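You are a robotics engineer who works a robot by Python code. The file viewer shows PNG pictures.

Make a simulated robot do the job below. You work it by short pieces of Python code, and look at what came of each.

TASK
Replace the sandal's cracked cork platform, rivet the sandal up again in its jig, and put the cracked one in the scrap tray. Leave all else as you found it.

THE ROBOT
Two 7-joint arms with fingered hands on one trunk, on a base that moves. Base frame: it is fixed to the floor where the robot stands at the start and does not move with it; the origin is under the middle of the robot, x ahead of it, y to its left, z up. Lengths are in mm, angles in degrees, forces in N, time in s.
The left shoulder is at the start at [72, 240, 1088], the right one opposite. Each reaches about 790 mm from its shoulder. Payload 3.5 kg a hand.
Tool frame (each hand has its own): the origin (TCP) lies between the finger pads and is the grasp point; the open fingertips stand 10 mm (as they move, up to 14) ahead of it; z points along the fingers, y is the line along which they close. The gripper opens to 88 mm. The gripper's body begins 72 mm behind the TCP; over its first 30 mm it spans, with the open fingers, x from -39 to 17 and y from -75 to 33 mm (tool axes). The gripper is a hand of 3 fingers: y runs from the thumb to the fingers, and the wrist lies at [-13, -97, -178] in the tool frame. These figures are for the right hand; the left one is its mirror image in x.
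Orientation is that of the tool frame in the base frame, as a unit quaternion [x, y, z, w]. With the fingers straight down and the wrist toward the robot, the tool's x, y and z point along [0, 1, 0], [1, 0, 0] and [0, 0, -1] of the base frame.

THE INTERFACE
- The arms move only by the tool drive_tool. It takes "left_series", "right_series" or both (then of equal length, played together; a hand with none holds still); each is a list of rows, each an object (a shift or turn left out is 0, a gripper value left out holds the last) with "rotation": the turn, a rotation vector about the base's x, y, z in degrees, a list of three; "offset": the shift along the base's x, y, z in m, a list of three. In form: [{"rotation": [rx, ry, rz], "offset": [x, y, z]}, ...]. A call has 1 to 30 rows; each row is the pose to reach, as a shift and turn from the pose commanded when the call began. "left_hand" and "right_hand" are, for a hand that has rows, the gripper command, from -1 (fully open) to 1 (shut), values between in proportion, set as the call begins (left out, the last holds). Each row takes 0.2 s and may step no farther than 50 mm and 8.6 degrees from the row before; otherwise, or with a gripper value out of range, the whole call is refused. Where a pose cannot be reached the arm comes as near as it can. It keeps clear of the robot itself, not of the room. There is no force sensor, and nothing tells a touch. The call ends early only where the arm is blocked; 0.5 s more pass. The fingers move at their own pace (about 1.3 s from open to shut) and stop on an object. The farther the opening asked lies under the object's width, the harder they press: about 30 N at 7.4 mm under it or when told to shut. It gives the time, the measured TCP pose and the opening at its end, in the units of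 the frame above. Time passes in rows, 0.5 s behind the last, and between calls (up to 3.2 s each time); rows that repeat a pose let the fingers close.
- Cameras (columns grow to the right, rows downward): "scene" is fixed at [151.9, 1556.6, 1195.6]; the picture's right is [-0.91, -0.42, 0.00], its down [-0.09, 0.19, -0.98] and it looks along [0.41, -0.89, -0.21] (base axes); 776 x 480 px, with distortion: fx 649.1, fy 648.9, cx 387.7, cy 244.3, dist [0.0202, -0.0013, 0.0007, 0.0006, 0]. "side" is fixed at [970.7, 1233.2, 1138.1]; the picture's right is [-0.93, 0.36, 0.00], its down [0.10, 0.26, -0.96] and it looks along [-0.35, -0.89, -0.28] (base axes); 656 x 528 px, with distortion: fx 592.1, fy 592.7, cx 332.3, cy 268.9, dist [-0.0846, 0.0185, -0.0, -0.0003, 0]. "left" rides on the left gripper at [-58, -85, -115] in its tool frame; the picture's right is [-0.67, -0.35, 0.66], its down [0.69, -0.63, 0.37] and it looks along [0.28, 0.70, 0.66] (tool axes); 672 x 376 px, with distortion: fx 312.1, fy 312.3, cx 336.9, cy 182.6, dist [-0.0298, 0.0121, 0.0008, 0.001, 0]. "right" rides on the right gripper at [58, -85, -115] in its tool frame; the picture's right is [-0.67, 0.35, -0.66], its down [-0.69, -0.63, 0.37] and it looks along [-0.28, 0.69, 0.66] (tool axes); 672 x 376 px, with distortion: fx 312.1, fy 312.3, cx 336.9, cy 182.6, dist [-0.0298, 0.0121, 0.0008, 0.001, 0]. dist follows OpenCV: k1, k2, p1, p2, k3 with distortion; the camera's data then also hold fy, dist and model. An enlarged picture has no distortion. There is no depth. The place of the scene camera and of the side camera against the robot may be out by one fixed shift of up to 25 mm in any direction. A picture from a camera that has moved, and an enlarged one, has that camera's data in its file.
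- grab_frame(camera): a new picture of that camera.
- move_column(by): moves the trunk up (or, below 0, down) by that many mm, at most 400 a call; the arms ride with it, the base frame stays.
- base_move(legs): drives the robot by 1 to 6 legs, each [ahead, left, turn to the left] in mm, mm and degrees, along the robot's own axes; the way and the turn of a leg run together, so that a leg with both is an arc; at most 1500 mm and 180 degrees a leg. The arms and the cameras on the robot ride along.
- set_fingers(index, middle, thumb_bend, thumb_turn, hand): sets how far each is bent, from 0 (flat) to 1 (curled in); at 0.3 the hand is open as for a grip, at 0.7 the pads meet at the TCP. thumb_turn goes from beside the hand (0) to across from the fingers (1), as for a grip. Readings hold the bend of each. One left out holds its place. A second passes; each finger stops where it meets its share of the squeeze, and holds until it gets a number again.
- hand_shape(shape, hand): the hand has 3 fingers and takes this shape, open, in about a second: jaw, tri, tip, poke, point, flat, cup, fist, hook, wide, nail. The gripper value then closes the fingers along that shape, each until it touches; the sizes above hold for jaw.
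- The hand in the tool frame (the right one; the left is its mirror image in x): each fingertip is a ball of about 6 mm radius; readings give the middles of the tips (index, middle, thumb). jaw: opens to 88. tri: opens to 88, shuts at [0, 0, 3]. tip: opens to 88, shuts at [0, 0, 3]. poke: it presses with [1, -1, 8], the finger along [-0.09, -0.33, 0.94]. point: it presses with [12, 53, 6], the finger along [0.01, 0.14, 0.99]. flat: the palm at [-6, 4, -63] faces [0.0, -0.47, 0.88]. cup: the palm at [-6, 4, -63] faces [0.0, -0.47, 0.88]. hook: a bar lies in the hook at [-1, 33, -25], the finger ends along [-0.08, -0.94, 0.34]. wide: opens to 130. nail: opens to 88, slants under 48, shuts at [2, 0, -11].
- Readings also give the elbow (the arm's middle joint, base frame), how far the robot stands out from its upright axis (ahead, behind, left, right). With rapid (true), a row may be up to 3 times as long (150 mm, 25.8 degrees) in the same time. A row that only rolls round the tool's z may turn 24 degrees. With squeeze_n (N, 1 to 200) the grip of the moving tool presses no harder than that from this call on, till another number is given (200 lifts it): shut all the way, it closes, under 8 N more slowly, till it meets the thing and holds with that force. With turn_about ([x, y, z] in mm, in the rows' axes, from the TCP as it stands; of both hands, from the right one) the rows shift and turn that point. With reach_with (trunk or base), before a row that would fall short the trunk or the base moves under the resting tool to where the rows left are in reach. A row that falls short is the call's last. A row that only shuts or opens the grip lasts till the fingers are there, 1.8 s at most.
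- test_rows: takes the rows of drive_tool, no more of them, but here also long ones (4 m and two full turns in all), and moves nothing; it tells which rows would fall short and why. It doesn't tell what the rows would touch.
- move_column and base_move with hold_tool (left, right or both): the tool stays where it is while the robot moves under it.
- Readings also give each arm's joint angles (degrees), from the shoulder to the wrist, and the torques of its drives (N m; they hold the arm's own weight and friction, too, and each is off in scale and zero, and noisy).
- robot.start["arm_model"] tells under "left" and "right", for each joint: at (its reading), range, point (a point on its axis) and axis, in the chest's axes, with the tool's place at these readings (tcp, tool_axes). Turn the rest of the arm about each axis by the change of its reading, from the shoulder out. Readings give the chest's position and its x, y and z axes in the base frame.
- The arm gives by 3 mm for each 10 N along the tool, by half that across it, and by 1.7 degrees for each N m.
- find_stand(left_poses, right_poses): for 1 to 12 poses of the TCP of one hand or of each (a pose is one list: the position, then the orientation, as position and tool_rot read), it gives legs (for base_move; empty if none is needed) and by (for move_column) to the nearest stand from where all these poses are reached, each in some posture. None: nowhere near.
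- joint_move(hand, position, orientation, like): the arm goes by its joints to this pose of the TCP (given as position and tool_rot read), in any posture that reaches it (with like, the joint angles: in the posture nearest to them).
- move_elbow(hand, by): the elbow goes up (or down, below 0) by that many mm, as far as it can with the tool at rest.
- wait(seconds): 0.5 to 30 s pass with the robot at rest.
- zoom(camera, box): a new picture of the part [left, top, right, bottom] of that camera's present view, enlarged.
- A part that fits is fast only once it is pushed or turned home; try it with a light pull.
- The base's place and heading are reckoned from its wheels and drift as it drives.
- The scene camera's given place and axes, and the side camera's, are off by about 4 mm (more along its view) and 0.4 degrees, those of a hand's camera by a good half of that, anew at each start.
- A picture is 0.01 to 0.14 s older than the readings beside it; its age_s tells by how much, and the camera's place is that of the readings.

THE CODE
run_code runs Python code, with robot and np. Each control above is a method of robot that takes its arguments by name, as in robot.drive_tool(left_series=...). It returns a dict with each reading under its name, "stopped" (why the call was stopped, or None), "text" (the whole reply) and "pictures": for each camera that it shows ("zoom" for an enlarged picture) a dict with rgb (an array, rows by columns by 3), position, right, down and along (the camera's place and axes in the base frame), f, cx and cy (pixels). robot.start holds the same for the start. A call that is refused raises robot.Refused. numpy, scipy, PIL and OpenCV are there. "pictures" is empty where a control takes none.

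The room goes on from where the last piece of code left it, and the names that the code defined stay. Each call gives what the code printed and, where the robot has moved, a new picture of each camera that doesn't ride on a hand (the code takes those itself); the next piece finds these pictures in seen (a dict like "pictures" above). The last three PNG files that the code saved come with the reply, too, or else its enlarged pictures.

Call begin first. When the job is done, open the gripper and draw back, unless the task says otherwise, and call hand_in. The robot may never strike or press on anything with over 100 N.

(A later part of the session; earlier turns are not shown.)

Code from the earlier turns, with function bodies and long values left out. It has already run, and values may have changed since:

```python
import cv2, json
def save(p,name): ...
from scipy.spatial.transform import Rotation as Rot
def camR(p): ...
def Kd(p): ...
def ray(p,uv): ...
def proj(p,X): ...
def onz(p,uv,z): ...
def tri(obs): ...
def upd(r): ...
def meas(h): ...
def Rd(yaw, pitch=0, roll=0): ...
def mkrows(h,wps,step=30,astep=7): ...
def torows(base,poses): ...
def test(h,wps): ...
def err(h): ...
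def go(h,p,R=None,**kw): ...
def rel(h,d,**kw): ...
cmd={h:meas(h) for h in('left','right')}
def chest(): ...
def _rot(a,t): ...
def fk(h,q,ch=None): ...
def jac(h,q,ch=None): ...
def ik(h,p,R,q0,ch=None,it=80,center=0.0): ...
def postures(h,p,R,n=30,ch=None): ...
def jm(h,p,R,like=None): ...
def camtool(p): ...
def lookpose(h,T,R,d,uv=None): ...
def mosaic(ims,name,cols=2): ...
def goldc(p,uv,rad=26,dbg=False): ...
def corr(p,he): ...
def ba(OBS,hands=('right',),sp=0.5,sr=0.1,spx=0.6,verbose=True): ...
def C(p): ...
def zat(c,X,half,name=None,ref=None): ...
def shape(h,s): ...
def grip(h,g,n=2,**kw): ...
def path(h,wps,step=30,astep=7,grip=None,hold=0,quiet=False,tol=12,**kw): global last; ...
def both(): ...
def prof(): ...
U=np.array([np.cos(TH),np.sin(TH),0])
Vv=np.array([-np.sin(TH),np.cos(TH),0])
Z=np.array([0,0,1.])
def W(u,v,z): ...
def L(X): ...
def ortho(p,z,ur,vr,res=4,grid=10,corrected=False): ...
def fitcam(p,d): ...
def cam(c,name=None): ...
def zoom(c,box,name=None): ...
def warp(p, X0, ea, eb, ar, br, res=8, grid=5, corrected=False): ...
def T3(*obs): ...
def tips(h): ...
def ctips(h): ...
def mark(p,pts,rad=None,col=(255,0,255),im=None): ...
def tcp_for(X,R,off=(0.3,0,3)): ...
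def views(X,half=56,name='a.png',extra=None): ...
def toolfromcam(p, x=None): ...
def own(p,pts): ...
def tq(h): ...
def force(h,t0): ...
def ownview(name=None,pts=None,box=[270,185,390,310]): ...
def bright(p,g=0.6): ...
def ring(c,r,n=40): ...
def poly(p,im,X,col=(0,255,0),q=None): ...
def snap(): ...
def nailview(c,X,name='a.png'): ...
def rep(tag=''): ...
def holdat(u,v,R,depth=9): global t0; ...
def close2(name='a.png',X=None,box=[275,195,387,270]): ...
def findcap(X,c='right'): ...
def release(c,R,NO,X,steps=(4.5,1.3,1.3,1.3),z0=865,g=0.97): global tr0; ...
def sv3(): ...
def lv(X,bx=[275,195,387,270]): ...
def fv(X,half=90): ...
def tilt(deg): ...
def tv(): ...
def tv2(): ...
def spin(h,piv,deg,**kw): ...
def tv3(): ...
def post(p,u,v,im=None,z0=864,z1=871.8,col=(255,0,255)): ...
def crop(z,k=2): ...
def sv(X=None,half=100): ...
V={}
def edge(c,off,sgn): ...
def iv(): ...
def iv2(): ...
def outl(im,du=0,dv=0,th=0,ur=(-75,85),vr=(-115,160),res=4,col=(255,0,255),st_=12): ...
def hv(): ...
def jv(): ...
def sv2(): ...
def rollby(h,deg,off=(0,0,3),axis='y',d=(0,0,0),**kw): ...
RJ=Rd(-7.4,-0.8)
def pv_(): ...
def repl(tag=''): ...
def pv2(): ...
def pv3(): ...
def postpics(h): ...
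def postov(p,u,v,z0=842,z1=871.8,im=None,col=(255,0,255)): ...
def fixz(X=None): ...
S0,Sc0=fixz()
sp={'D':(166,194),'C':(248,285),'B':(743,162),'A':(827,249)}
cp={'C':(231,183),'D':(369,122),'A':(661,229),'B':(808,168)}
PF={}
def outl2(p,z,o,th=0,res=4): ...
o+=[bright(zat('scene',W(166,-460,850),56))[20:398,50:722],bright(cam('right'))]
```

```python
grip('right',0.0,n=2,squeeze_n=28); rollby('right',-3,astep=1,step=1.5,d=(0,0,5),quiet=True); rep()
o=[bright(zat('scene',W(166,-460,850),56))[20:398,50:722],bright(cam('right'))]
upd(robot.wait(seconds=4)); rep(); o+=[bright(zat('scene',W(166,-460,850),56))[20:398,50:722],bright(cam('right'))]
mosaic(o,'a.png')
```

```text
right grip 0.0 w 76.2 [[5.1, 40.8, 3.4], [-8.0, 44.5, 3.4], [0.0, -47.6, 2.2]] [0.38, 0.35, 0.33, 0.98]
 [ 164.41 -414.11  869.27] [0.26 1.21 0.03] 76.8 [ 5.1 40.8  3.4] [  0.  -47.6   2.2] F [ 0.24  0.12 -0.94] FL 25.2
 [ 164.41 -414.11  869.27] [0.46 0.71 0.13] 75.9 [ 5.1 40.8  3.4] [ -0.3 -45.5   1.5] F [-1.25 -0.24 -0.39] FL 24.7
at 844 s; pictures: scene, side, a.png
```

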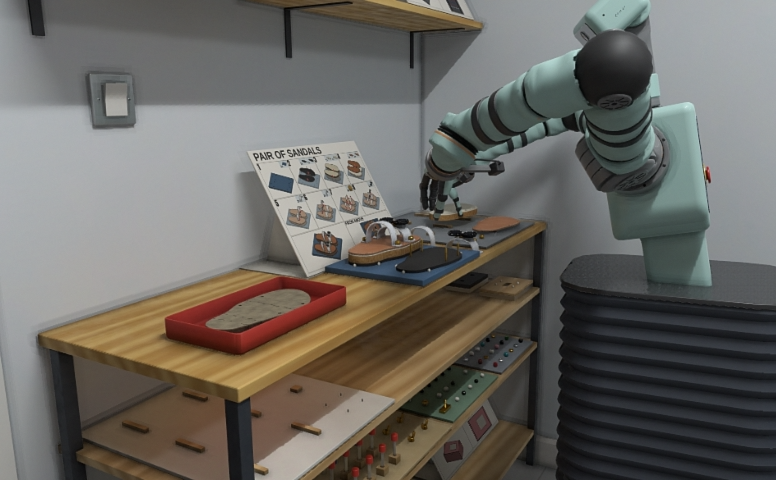

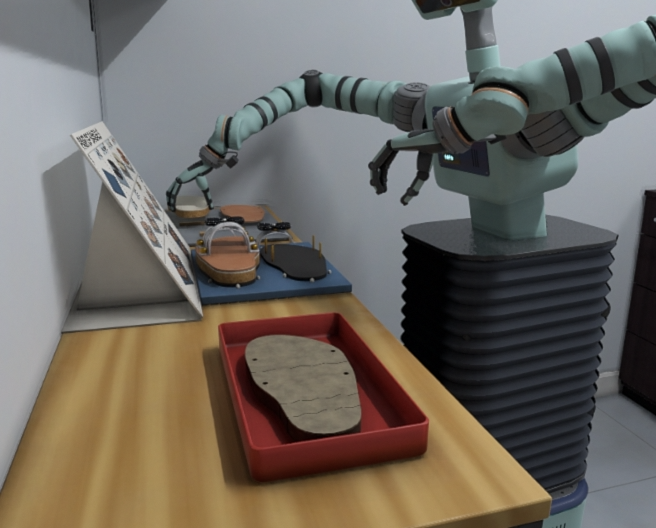

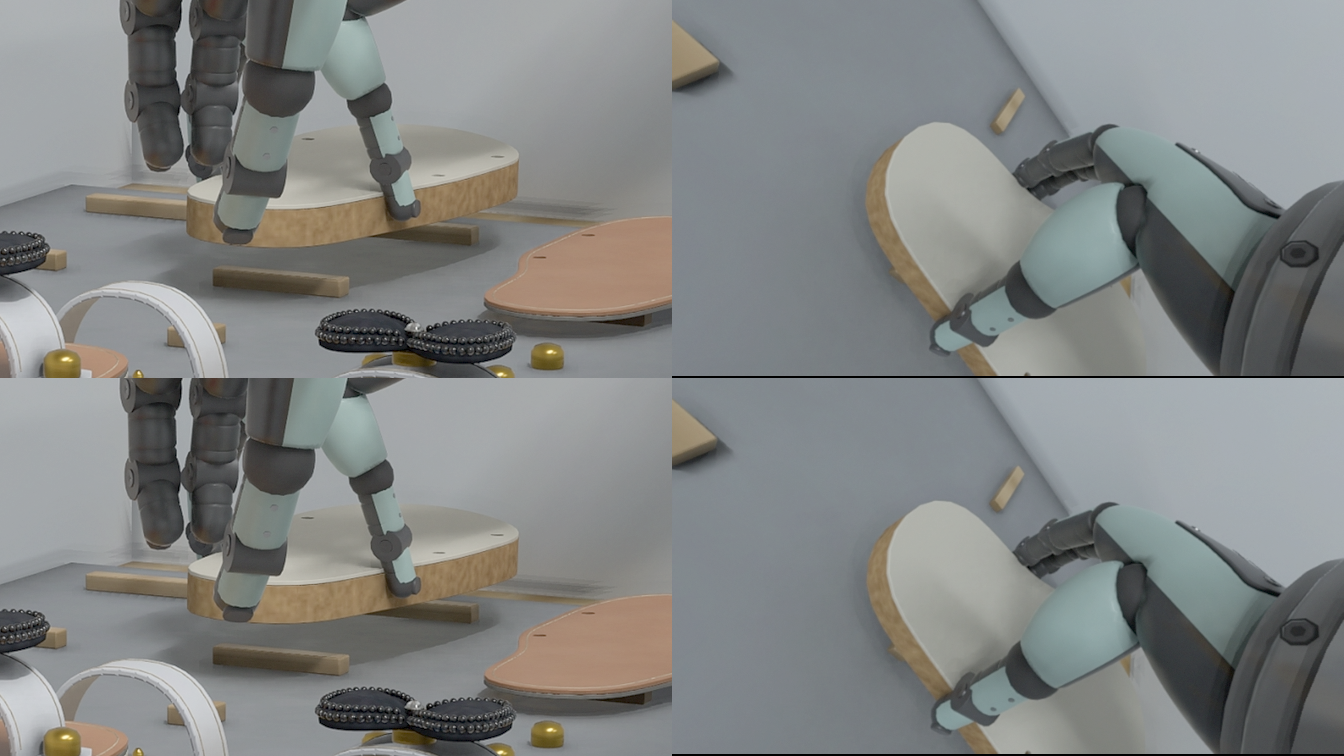

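```python
rel('left',30*Vv+15*Z,step=12,quiet=True)
go('right',W(150,-414,920),None,step=9,quiet=True)
go('right',W(30,-330,935),None,step=15,quiet=True); rep()
go('right',W(5,-100,935),None,step=16,quiet=True)
go('right',W(-1,74,930),None,step=14,quiet=True); rep()
go('right',W(-1,74,903),None,step=5,quiet=True); tr0=tq('right'); rep()
S1,Sc1=fixz(W(0,10,880))
def big(p,X=None,w=250,h=140,k=2):
    X=W(0,10,880) if X is None else X
    uv=proj(C(p),X)[0]; x0=int(max(0,uv[0]-w)); y0=int(max(0,uv[1]-h)); p['off']=np.array([x0,y0]); p['k']=k
    return cv2.resize(bright(p)[y0:y0+2*h,x0:x0+2*w],None,fx=k,fy=k,interpolation=cv2.INTER_CUBIC)
mosaic([big(S1),big(Sc1)],'a.png',1)
```

```text
[  30. -330.  935.] [-0.64  1.43 -1.4 ] 75.8 [ 5.1 40.8  3.4] [  1.3 -45.7   2.5] F [-7.4  -3.84  8.71] FL 26.0
 [ -1.  74. 930.] [0.31 0.7  0.7 ] 75.8 [ 4.9 40.7  3.2] [ -0.3 -46.7   1.8] F [-0.35  0.95 -3.56] FL 25.4
 [ -1.  74. 903.] [0.51 0.3  0.5 ] 75.8 [ 4.9 40.7  3.2] [ -0.3 -46.7   1.8] F [-0. -0. -0.] FL 25.7
at 858 s; pictures: scene, side, a.png
```

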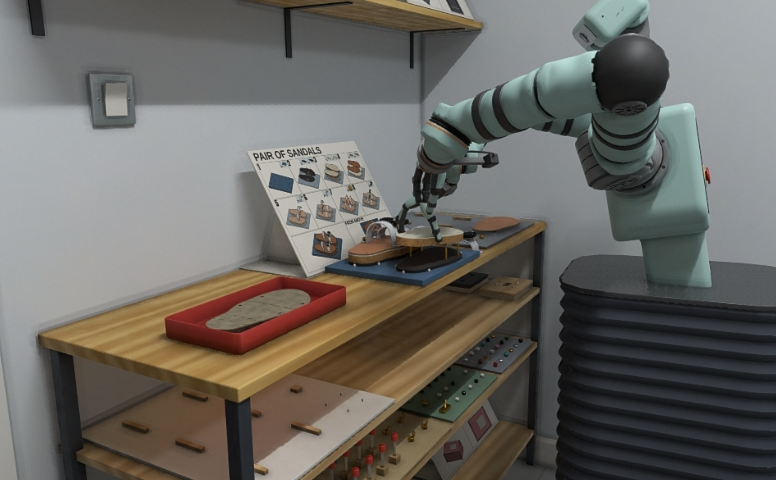

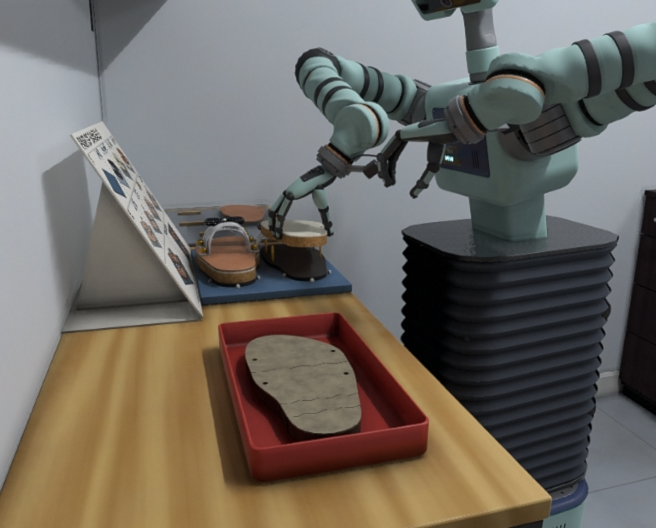

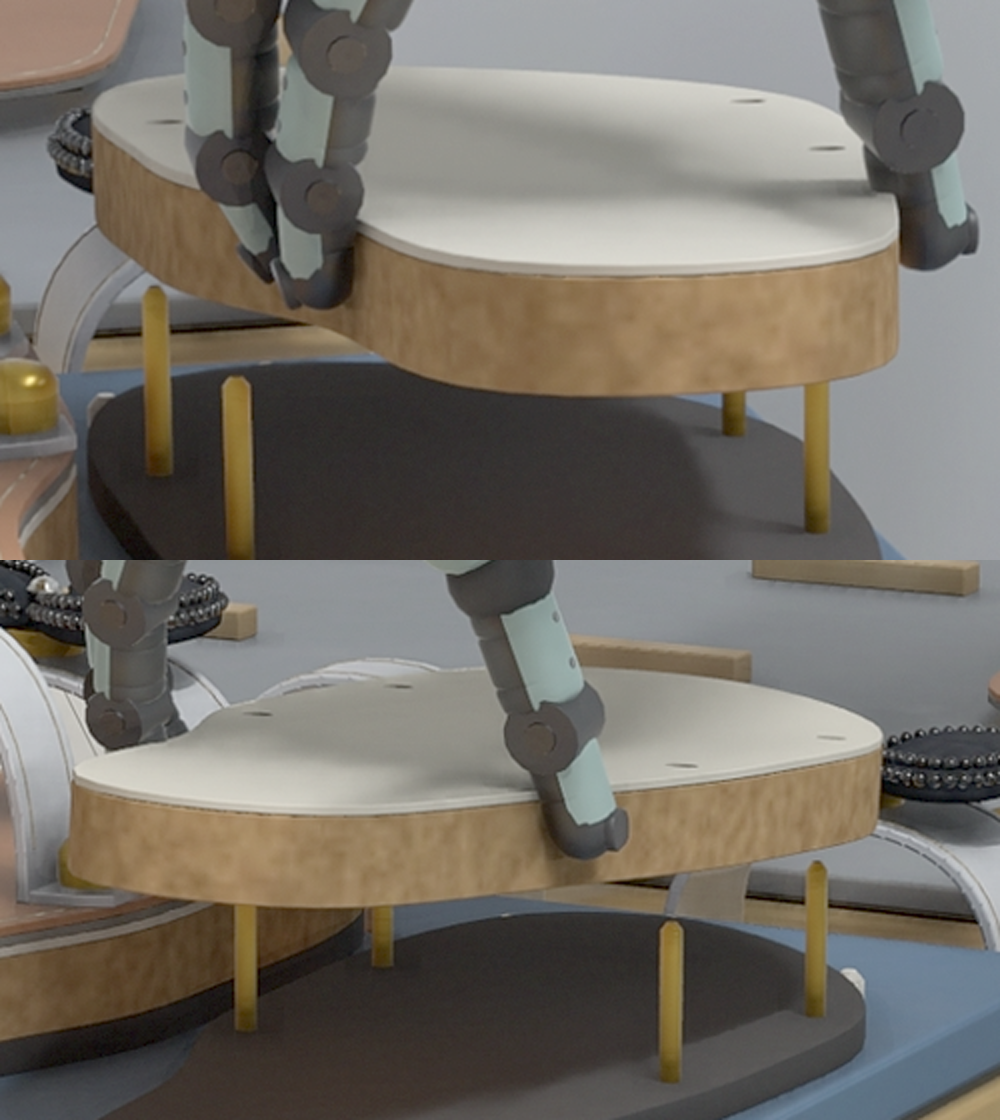

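```python
from scipy.optimize import least_squares
HM={'A':np.array([-44,30,0.]),'B':np.array([-46,-30,0.]),'C':np.array([44,30,0.]),'D':np.array([46,-30,0.])}
def blob(p,uv,w=13,h=5):
    g=p['rgb'].astype(float).mean(2); x,y=int(round(uv[0])),int(round(uv[1])); s=g[y-h:y+h+1,x-w:x+w+1]
    bg=np.median(s); d=np.clip(bg-s-0.25*(bg-s.min()),0,None); yy,xx=np.mgrid[-h:h+1,-w:w+1]
    return np.array([x+(d*xx).sum()/d.sum(),y+(d*yy).sum()/d.sum()])
def frombig(p,uv): return (np.array(uv,float)+0.5)/p['k']-0.5+p['off']
def posemat(x): return Rot.from_euler('xyz',x[3:],degrees=True).as_matrix()
def fitpose(obs,x0,model=HM,prior=None):
    def res(x):
        M=posemat(x); r=[(proj(C(p),W(*(x[:3]+M@model[k])))[0]-uv) for p,k,uv in obs]
        r=np.concatenate(r)
        return r if prior is None else np.r_[r,(x-x0)*prior]
    s=least_squares(res,x0); return s.x,np.abs(s.fun).max()
def report(x,depth,model=HM):
    M=posemat(x); print('pose',x.round(2))
    for k in model:
        if k in PF: X=x[:3]+M@(model[k]-[0,0,depth]); print(' ',k,'hole bottom - post tip',(X-PF[k]).round(2))
obs=[(S1,k,blob(S1,frombig(S1,uv))) for k,uv in {'D':(165,122),'B':(748,101),'A':(827,148)}.items()]+[(Sc1,k,blob(Sc1,frombig(Sc1,uv))) for k,uv in {'C':(259,154),'D':(397,126),'A':(682,205),'B':(831,178)}.items()]
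x,r=fitpose(obs,np.array([0,0,900,0,0,0.])); print(r); report(x,18.3)
```

```text
1.0789902123108277
pose [ -2.75  -1.31 900.27   4.82  -0.54  -1.25]
  A hole bottom - post tip [-1.8   1.99 10.97]
  B hole bottom - post tip [-3.16  2.71  6.  ]
  C hole bottom - post tip [-1.89  0.25 12.13]
  D hole bottom - post tip [-3.28  0.73  6.89]
at 858 s; pictures: none, as the robot has not moved
```

```python
B3=np.c_[U,Vv,Z]
def objmove(h,x,xt,**kw):
    Mo=B3@posemat(x); Mt=B3@posemat(xt); D=Mt@Mo.T; p,R=cmd[h]
    return go(h,W(*xt[:3])+D@(p-W(*x[:3])),D@R,**kw)
def remeasure(x0,keys={'side':'ABD','scene':'ABCD'},show=True,name='a.png',model=HM,Xc=None):
    Xc=W(0,10,x0[2]-15) if Xc is None else Xc
    S,Sc=fixz(Xc); x=np.array(x0,float)
    for it,(w,h) in enumerate(((16,7),(12,4))):
        obs=[(p,k,blob(p,proj(C(p),W(*(x[:3]+posemat(x)@model[k])))[0],w,h)) for p in (S,Sc) for k in keys[p['hand']]]
        x,r=fitpose(obs,x,model)
    ims=[]
    for p in (S,Sc):
        im=big(p,Xc)
        for q,k,uv in obs:
            if q is p: c=(uv-p['off']+0.5)*2-0.5; cv2.drawMarker(im,(int(round(c[0])),int(round(c[1]))),(255,0,255),cv2.MARKER_CROSS,9,1)
        ims.append(im)
    if show: mosaic(ims,name,1)
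    print('resid',round(r,2)); return x,(S,Sc)
xt=np.array([0,-1.2,896.3,0,0,0.])
objmove('right',x,xt,step=1.5,astep=1,quiet=True); rep()
x,_=remeasure(xt); report(x,18.3)
```

```text
[  0.13  74.09 892.69] [-0.32  1.12 -0.09] 75.7 [ 4.9 40.7  3.2] [  1.5 -46.3   1.7] F [-0.93 -1.    1.52] FL 26.0
resid 4.31
pose [ -1.66   0.88 896.03   0.46  -0.43   0.67]
  A hole bottom - post tip [-1.78  1.43  4.48]
  B hole bottom - post tip [-1.17  1.86  4.07]
  C hole bottom - post tip [-1.85  2.65  5.46]
  D hole bottom - post tip [-1.27  2.97  4.78]
at 860 s; pictures: scene, side, a.png
```

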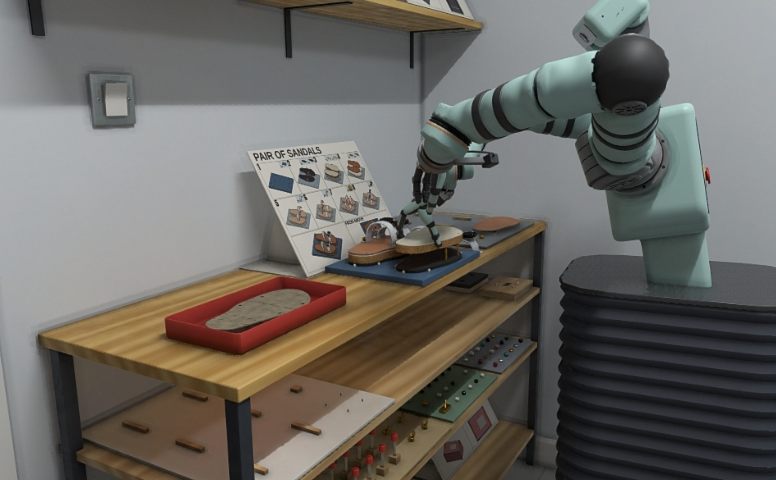

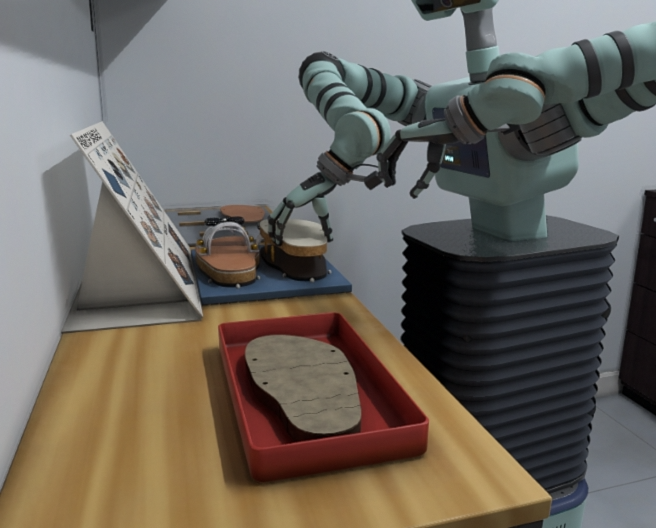

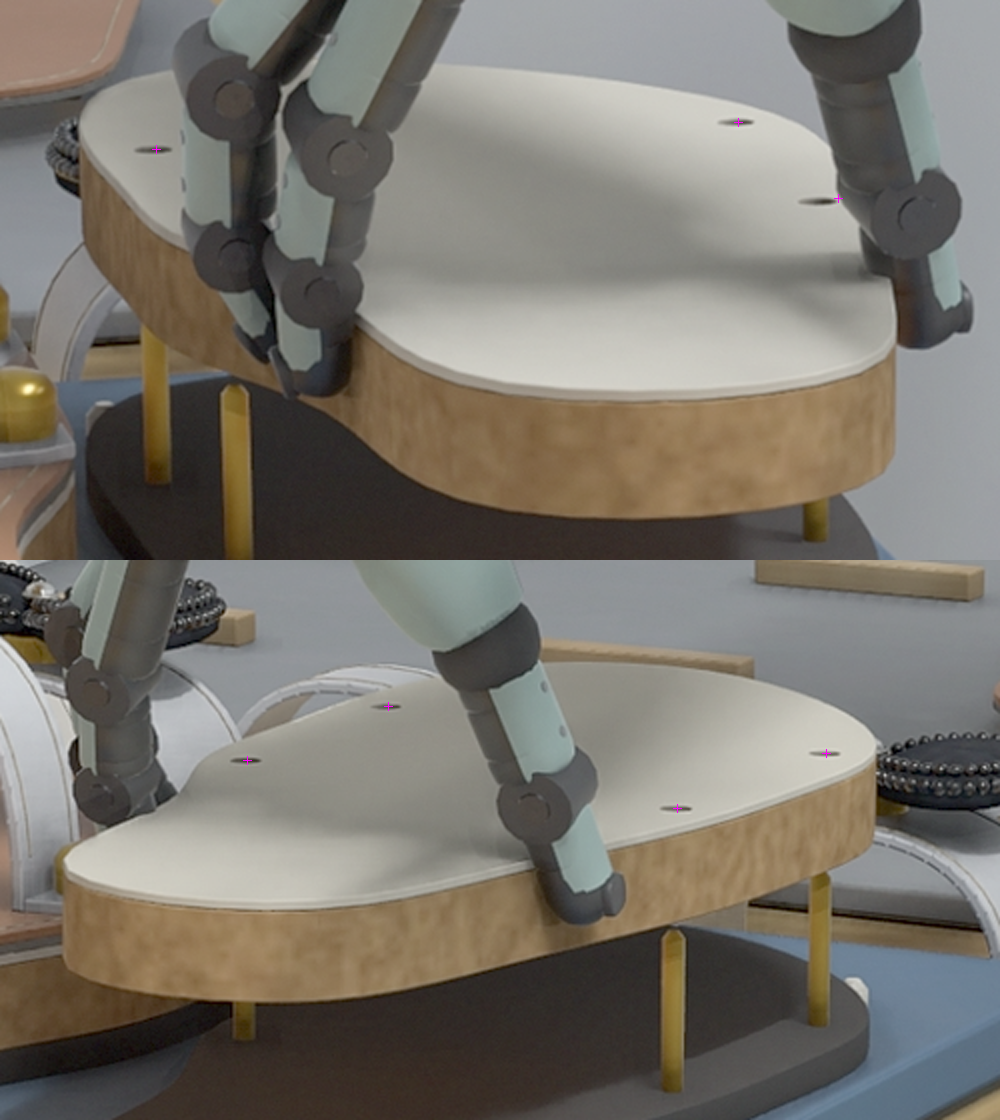

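```python
def blob(p,uv,w=13,h=5):
    g=p['rgb'].astype(np.float32).mean(2); x,y=int(round(uv[0])),int(round(uv[1])); Wd,Hh=w+12,h+10
    s=g[y-Hh:y+Hh+1,x-Wd:x+Wd+1]
    cl=cv2.morphologyEx(s,cv2.MORPH_CLOSE,np.ones((11,1),np.uint8)); bh=(cl-s)/cl
    s4=cv2.resize(bh,None,fx=4,fy=4,interpolation=cv2.INTER_CUBIC)
    core=s4[(Hh-h)*4:(Hh+h+1)*4,(Wd-w)*4:(Wd+w+1)*4]; th=max(0.07,0.22*core.max())
    n,lab,stt,cen=cv2.connectedComponentsWithStats((s4>th).astype(np.uint8))
    c0=np.array([Wd*4+1.5,Hh*4+1.5]); sc=[(min(stt[k,4],800))/(1+((cen[k]-c0)**2*[1,4]).sum()/900) for k in range(1,n)]
    k=1+int(np.argmax(sc)); c=np.array([stt[k,0]+(stt[k,2]-1)/2,cen[k,1]])
    return (c+0.5)/4-0.5+[x-Wd,y-Hh]
x,_=remeasure(xt); report(x,18.3)
```

```text
resid 1.01
pose [ -0.49  -1.01 895.55   0.24  -0.26  -0.28]
  A hole bottom - post tip [-0.16  0.2   4.01]
  B hole bottom - post tip [-0.55  0.67  3.84]
  C hole bottom - post tip [-0.23 -0.04  4.74]
  D hole bottom - post tip [-0.65  0.25  4.28]
at 860 s; pictures: a.png
```

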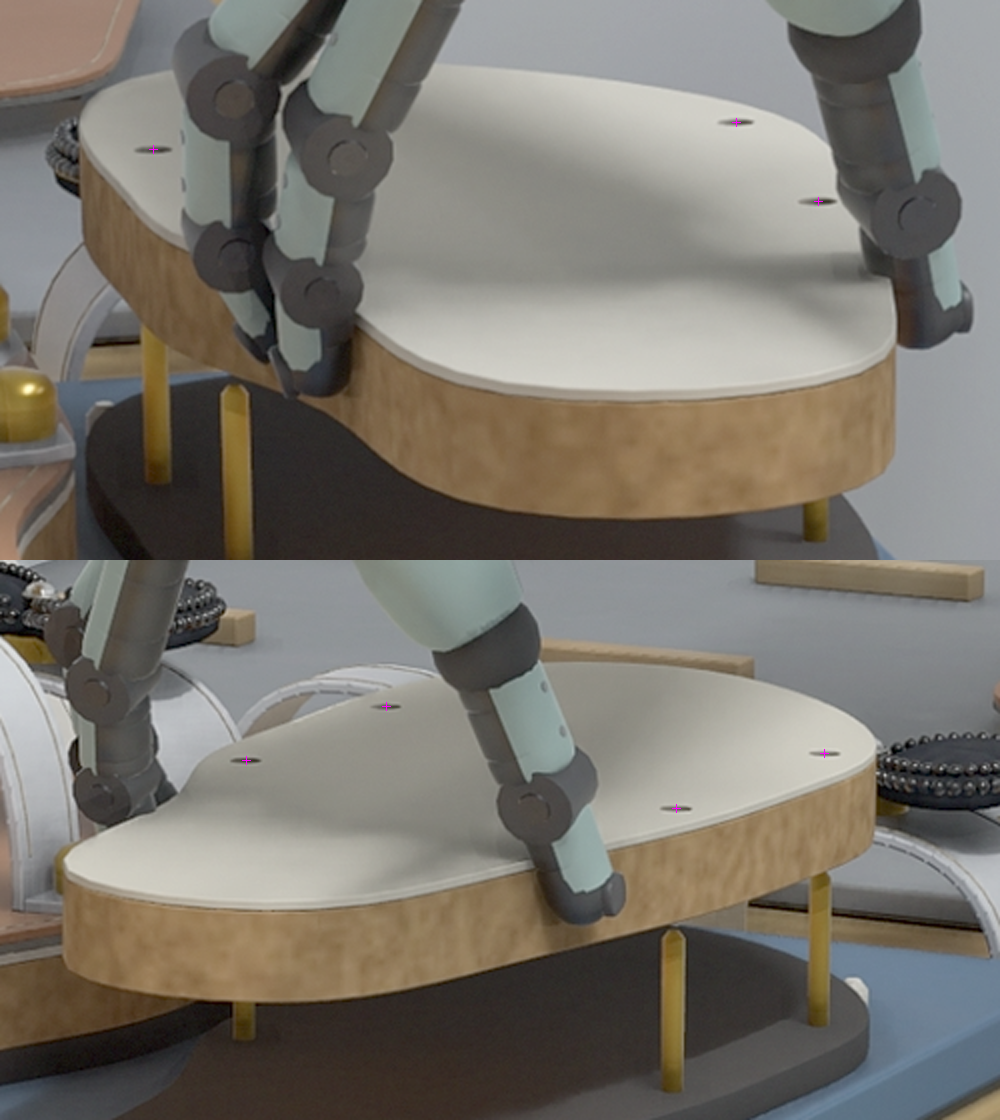

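```python
xt=np.array([0,-1.2,893.0,0,0,0.]); objmove('right',x,xt,step=1.0,astep=1,quiet=True); rep()
rel('right',[0,0,-7],step=1.0,quiet=True); rep()
x,_=remeasure(xt-[0,0,7,0,0,0]); report(x,18.3)
```

```text
[  0.23  73.89 889.81] [ 2.09  0.93 -1.41] 75.7 [ 4.9 40.7  3.2] [  1.5 -46.3   1.7] F [ 0.15  0.7  -0.01] FL 25.9
 [  0.23  73.89 882.81] [ 0.29  1.23 -0.51] 75.8 [ 5.1 40.1  4.1] [  0.4 -47.2   2. ] F [-1.36 -0.28  2.05] FL 26.8
resid 0.93
pose [  0.53  -1.76 887.43  -0.97  -0.06   0.36]
  A hole bottom - post tip [ 0.46 -1.43 -4.59]
  B hole bottom - post tip [ 0.73 -0.98 -3.48]
  C hole bottom - post tip [ 0.39 -0.69 -4.17]
  D hole bottom - post tip [ 0.64 -0.38 -3.37]
at 862 s; pictures: scene, side, a.png
```

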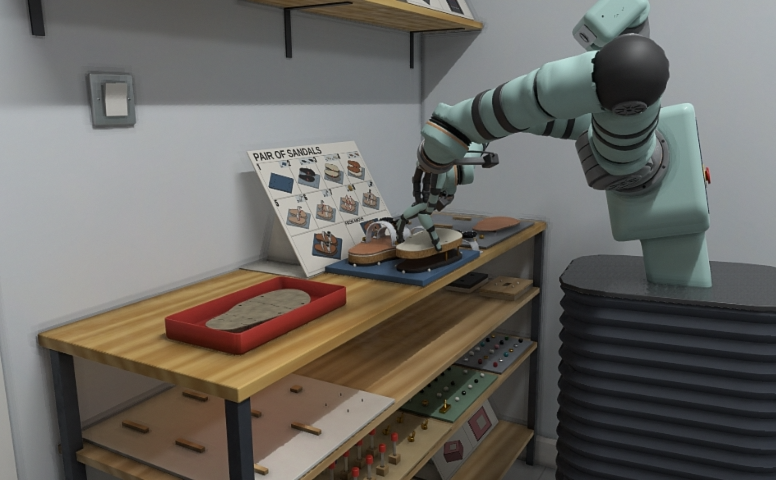

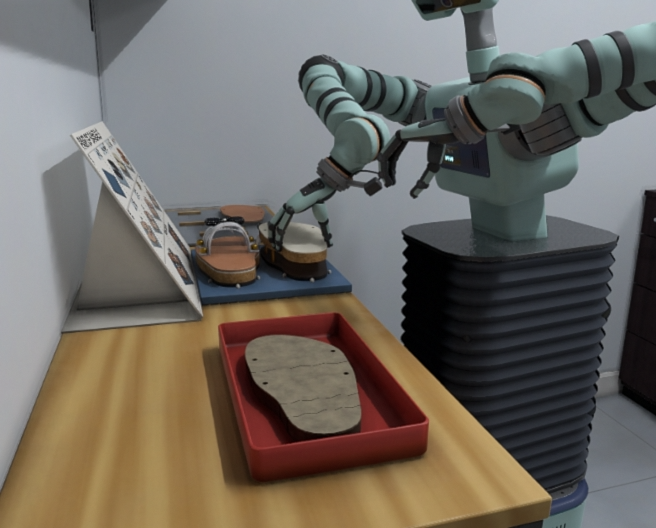

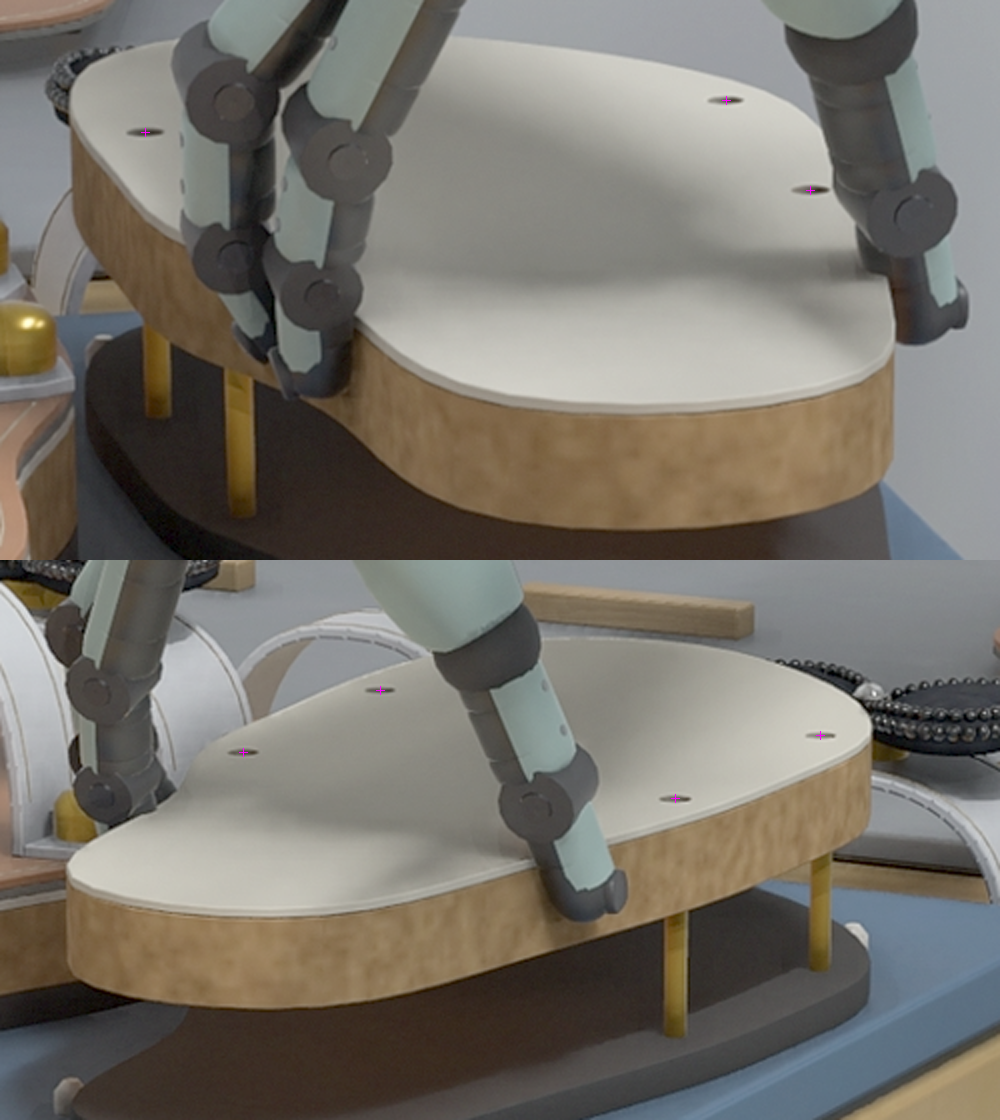

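```python
rel('right',-0.4*U+0.6*Vv-1*Z,step=1,quiet=True); rel('right',[0,0,-9],step=1.5,quiet=True); rep()
x,_=remeasure(x-[0,0,10,0,0,0]); report(x,18.3)
```

```text
[ -0.17  74.49 872.81] [ 0.33  0.89 -0.41] 75.8 [ 4.8 40.   3.3] [  0.4 -47.2   2. ] F [-0.2  -1.09  1.75] FL 25.6
resid 1.0
pose [  0.59  -1.6  874.54   1.06  -0.14   0.31]
  A hole bottom - post tip [  0.57  -0.58 -16.48]
  B hole bottom - post tip [  0.79  -0.13 -17.51]
  C hole bottom - post tip [  0.5    0.08 -15.93]
  D hole bottom - post tip [  0.7    0.4  -17.26]
at 864 s; pictures: scene, side, a.png
```

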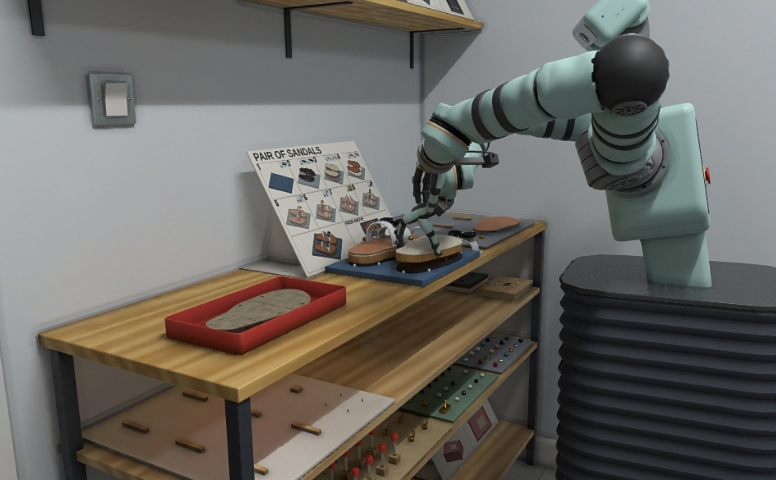

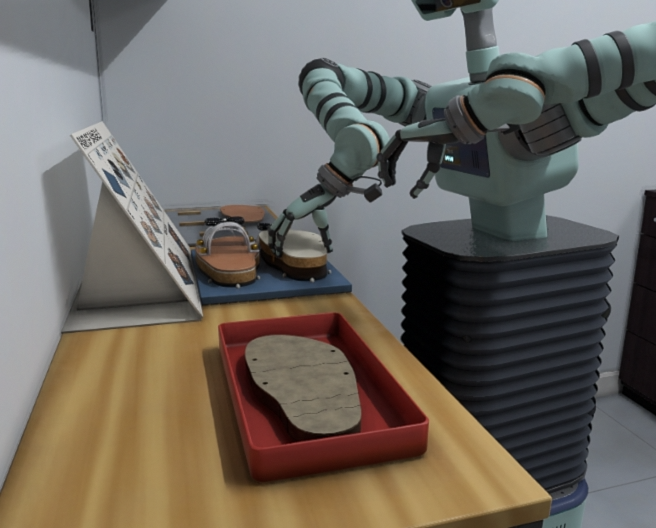

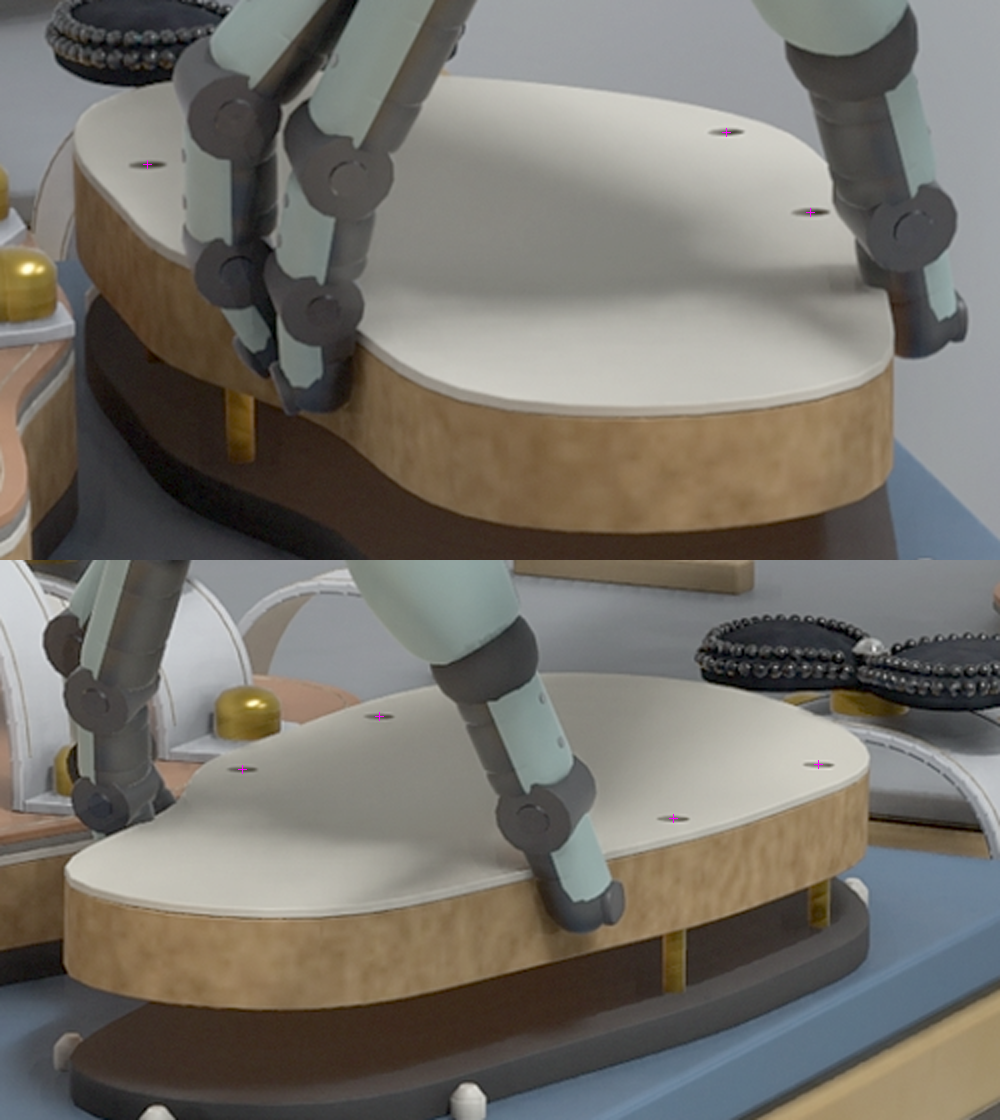

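```python
rel('right',-0.5*U-1*Z,step=1,quiet=True); rel('right',[0,0,-11],step=1.5,quiet=True); rep()
rel('right',[0,0,-3],step=1,quiet=True); rep()
mosaic(sv2(),'a.png')
```

```text
[ -0.67  74.49 860.81] [ 0.73  0.35 -0.11] 75.8 [ 4.8 40.   3.3] [  0.4 -47.2   2. ] F [-0.16 -1.14  1.9 ] FL 25.8
 [ -0.67  74.49 857.81] [ 0.23  0.75 -0.91] 75.6 [ 4.8 40.   3.3] [  0.4 -47.2   2. ] F [-0.35 -0.87  1.86] FL 25.3
at 868 s; pictures: scene, side, a.png
```

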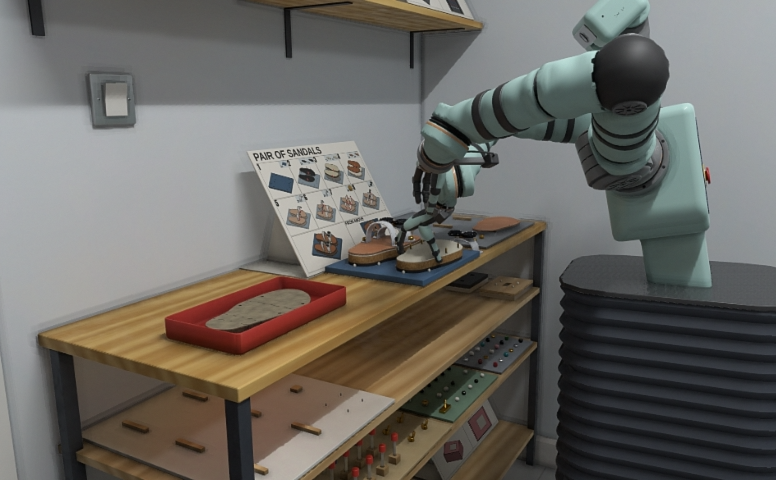

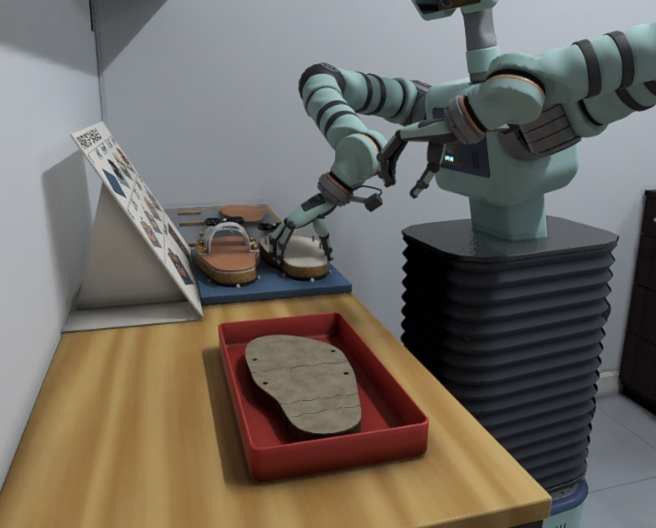

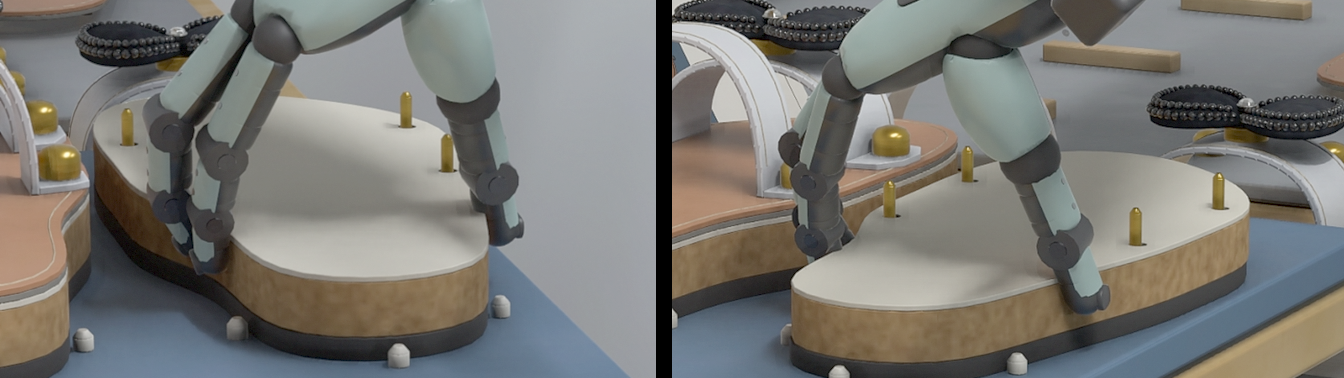

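```python
grip('right',-0.55,n=4,squeeze_n=10); rel('right',[0,0,55],step=6,quiet=True)
o=sv2()
go('right',W(5,-60,945),RJ,step=18,astep=4,quiet=True); go('right',W(29.5,-416,930),RJ,step=20,quiet=True)
RJ2=Rd(-7.4,-0.8,3)
go('right',W(29.5,-416,856),RJ2,step=10,quiet=True); grip('right',-0.45,n=2,squeeze_n=8)
r=cam('right'); 
im=outl(bright(ortho(r,838.7,(-40,100),(-470,-330),res=3)),31.3-0.5,-489+0.5,0,(-40,100),(-470,-330),3)
mosaic(o+[bright(r),im],'a.png'); print(np.array([L(t) for t in tips('right')]))
```

```text
right grip -0.55 w 97.8 [[4.2, 52.5, 0.7], [-9.1, 56.0, 0.7], [-0.2, -57.2, -2.4]] [0.26, 0.26, 0.04, 0.98]
right grip -0.45 w 91.4 [[4.8, 52.9, 1.5], [-8.9, 53.2, 2.4], [0.1, -53.3, 0.0]] [0.27, 0.28, 0.37, 0.97]
[[  82.41 -412.11  855.49]
 [  82.2  -425.75  853.87]
 [ -23.9  -412.72  855.46]]
at 882 s; pictures: scene, side, a.png
```

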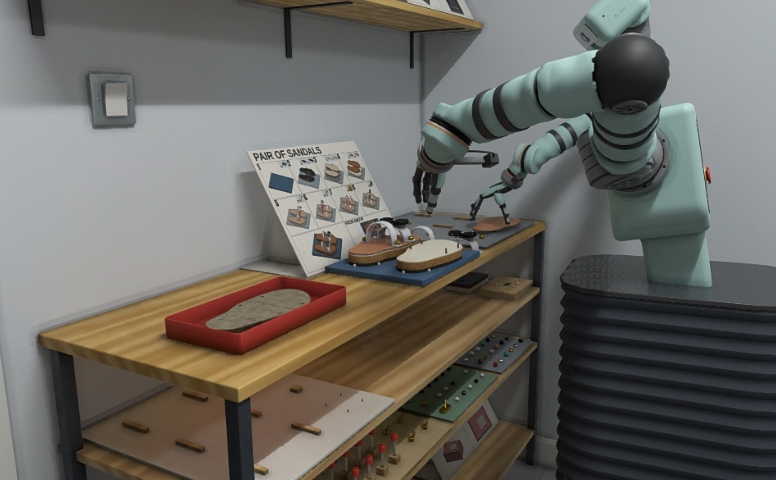

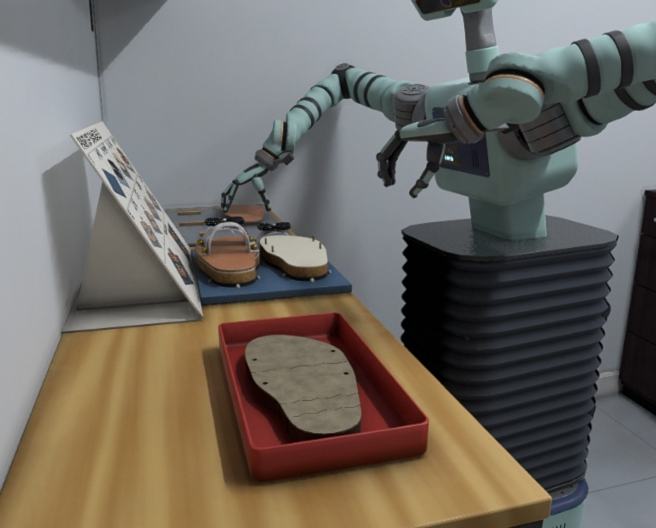

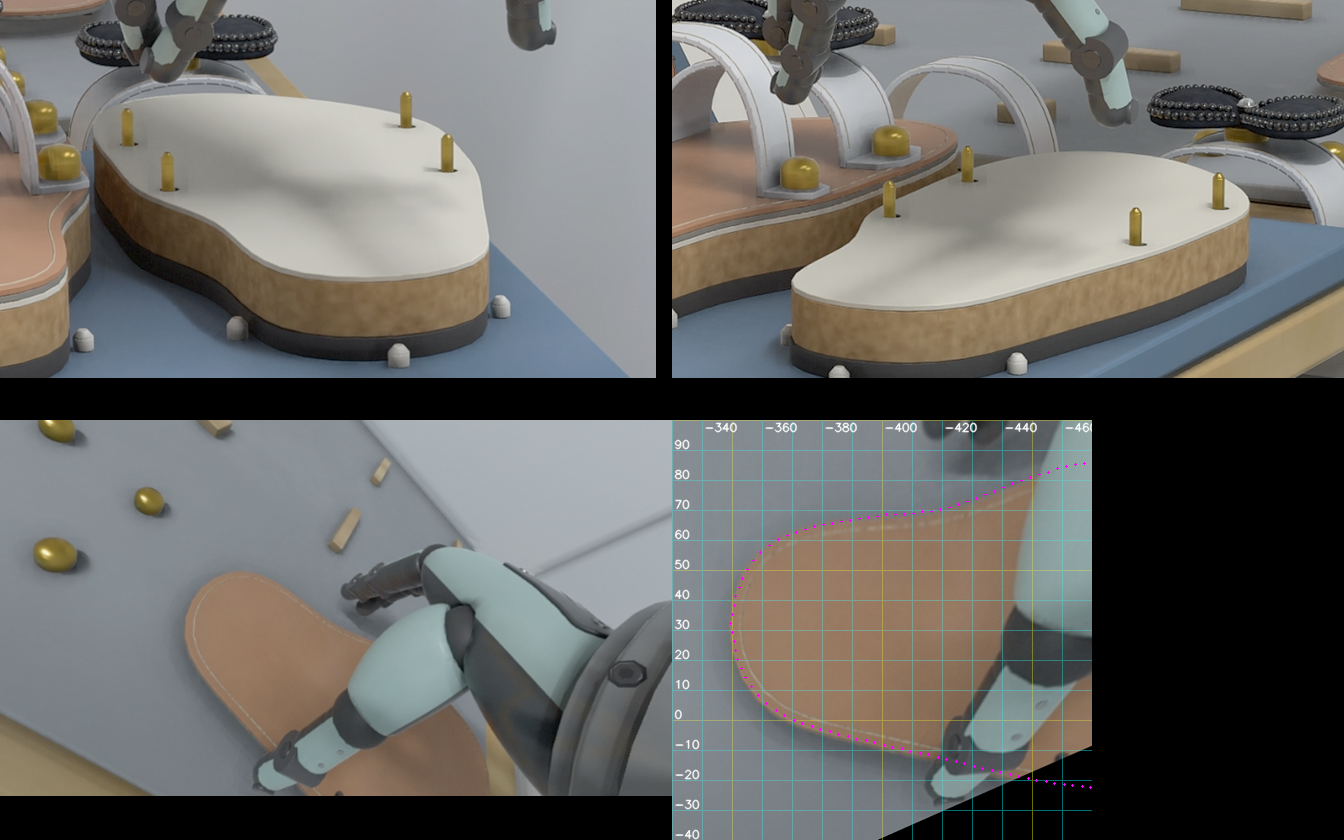

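```python
go('right',W(29.5,-415.5,839.2),RJ2,step=3,quiet=True); tr0=tq('right')
grip('right',-0.05,n=6,squeeze_n=5); rep(); print(np.array([L(t) for t in tips('right')]))
def mv(): return [bright(zat('scene',W(30,-470,850),56))[20:398,50:722],bright(zat('side',W(30,-450,850),45))[90:468]]
grip('right',-0.05,n=3,squeeze_n=24); rep(); print(np.array([L(t) for t in tips('right')])); o=mv()
rollby('right',-8,astep=1.5,step=1.5,d=(0,0,6),quiet=True); rel('right',[0,0,6],step=2,quiet=True); rep(); o+=mv()
upd(robot.wait(seconds=3)); rep(); o+=mv()
mosaic(o,'a.png')
```

```text
right grip -0.05 w 78.8 [[5.0, 42.3, 3.8], [-9.5, 43.7, 2.9], [0.0, -48.5, 2.2]] [0.37, 0.35, 0.32, 0.98]
 [  29.5 -415.5  839.2] [0.61 0.9  0.7 ] 78.8 [ 5.  42.3  3.8] [  0.  -48.5   2.2] F [-0.07 -0.16  2.32] FL 26.0
[[  72.52 -411.01  836.76]
 [  73.35 -425.58  836.9 ]
 [ -18.42 -412.53  837.26]]
right grip -0.05 w 75.3 [[5.6, 40.1, 3.7], [-8.7, 42.0, 3.0], [1.0, -45.7, 2.2]] [0.39, 0.37, 0.33, 0.98]
 [  29.5 -415.5  839.2] [0.41 1.4  1.2 ] 75.3 [ 5.6 40.1  3.7] [  1.  -45.7   2.2] F [-0.98  0.35  3.4 ] FL 26.5
[[  70.1  -409.85  837.37]
 [  71.44 -424.23  837.33]
 [ -15.83 -411.16  837.83]]
 [  29.51 -415.08  851.19] [-0.45  0.99 -0.79] 75.0 [ 5.6 40.1  3.7] [ -0.7 -45.3   1.8] F [-4.63 -1.64  3.14] FL 26.9
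 [  29.51 -415.08  851.19] [-0.45  0.89 -0.99] 75.0 [ 5.7 40.2  3.5] [  0.1 -47.4   2.1] F [-4.5  -1.78  3.47] FL 25.9
at 892 s; pictures: scene, side, a.png
```

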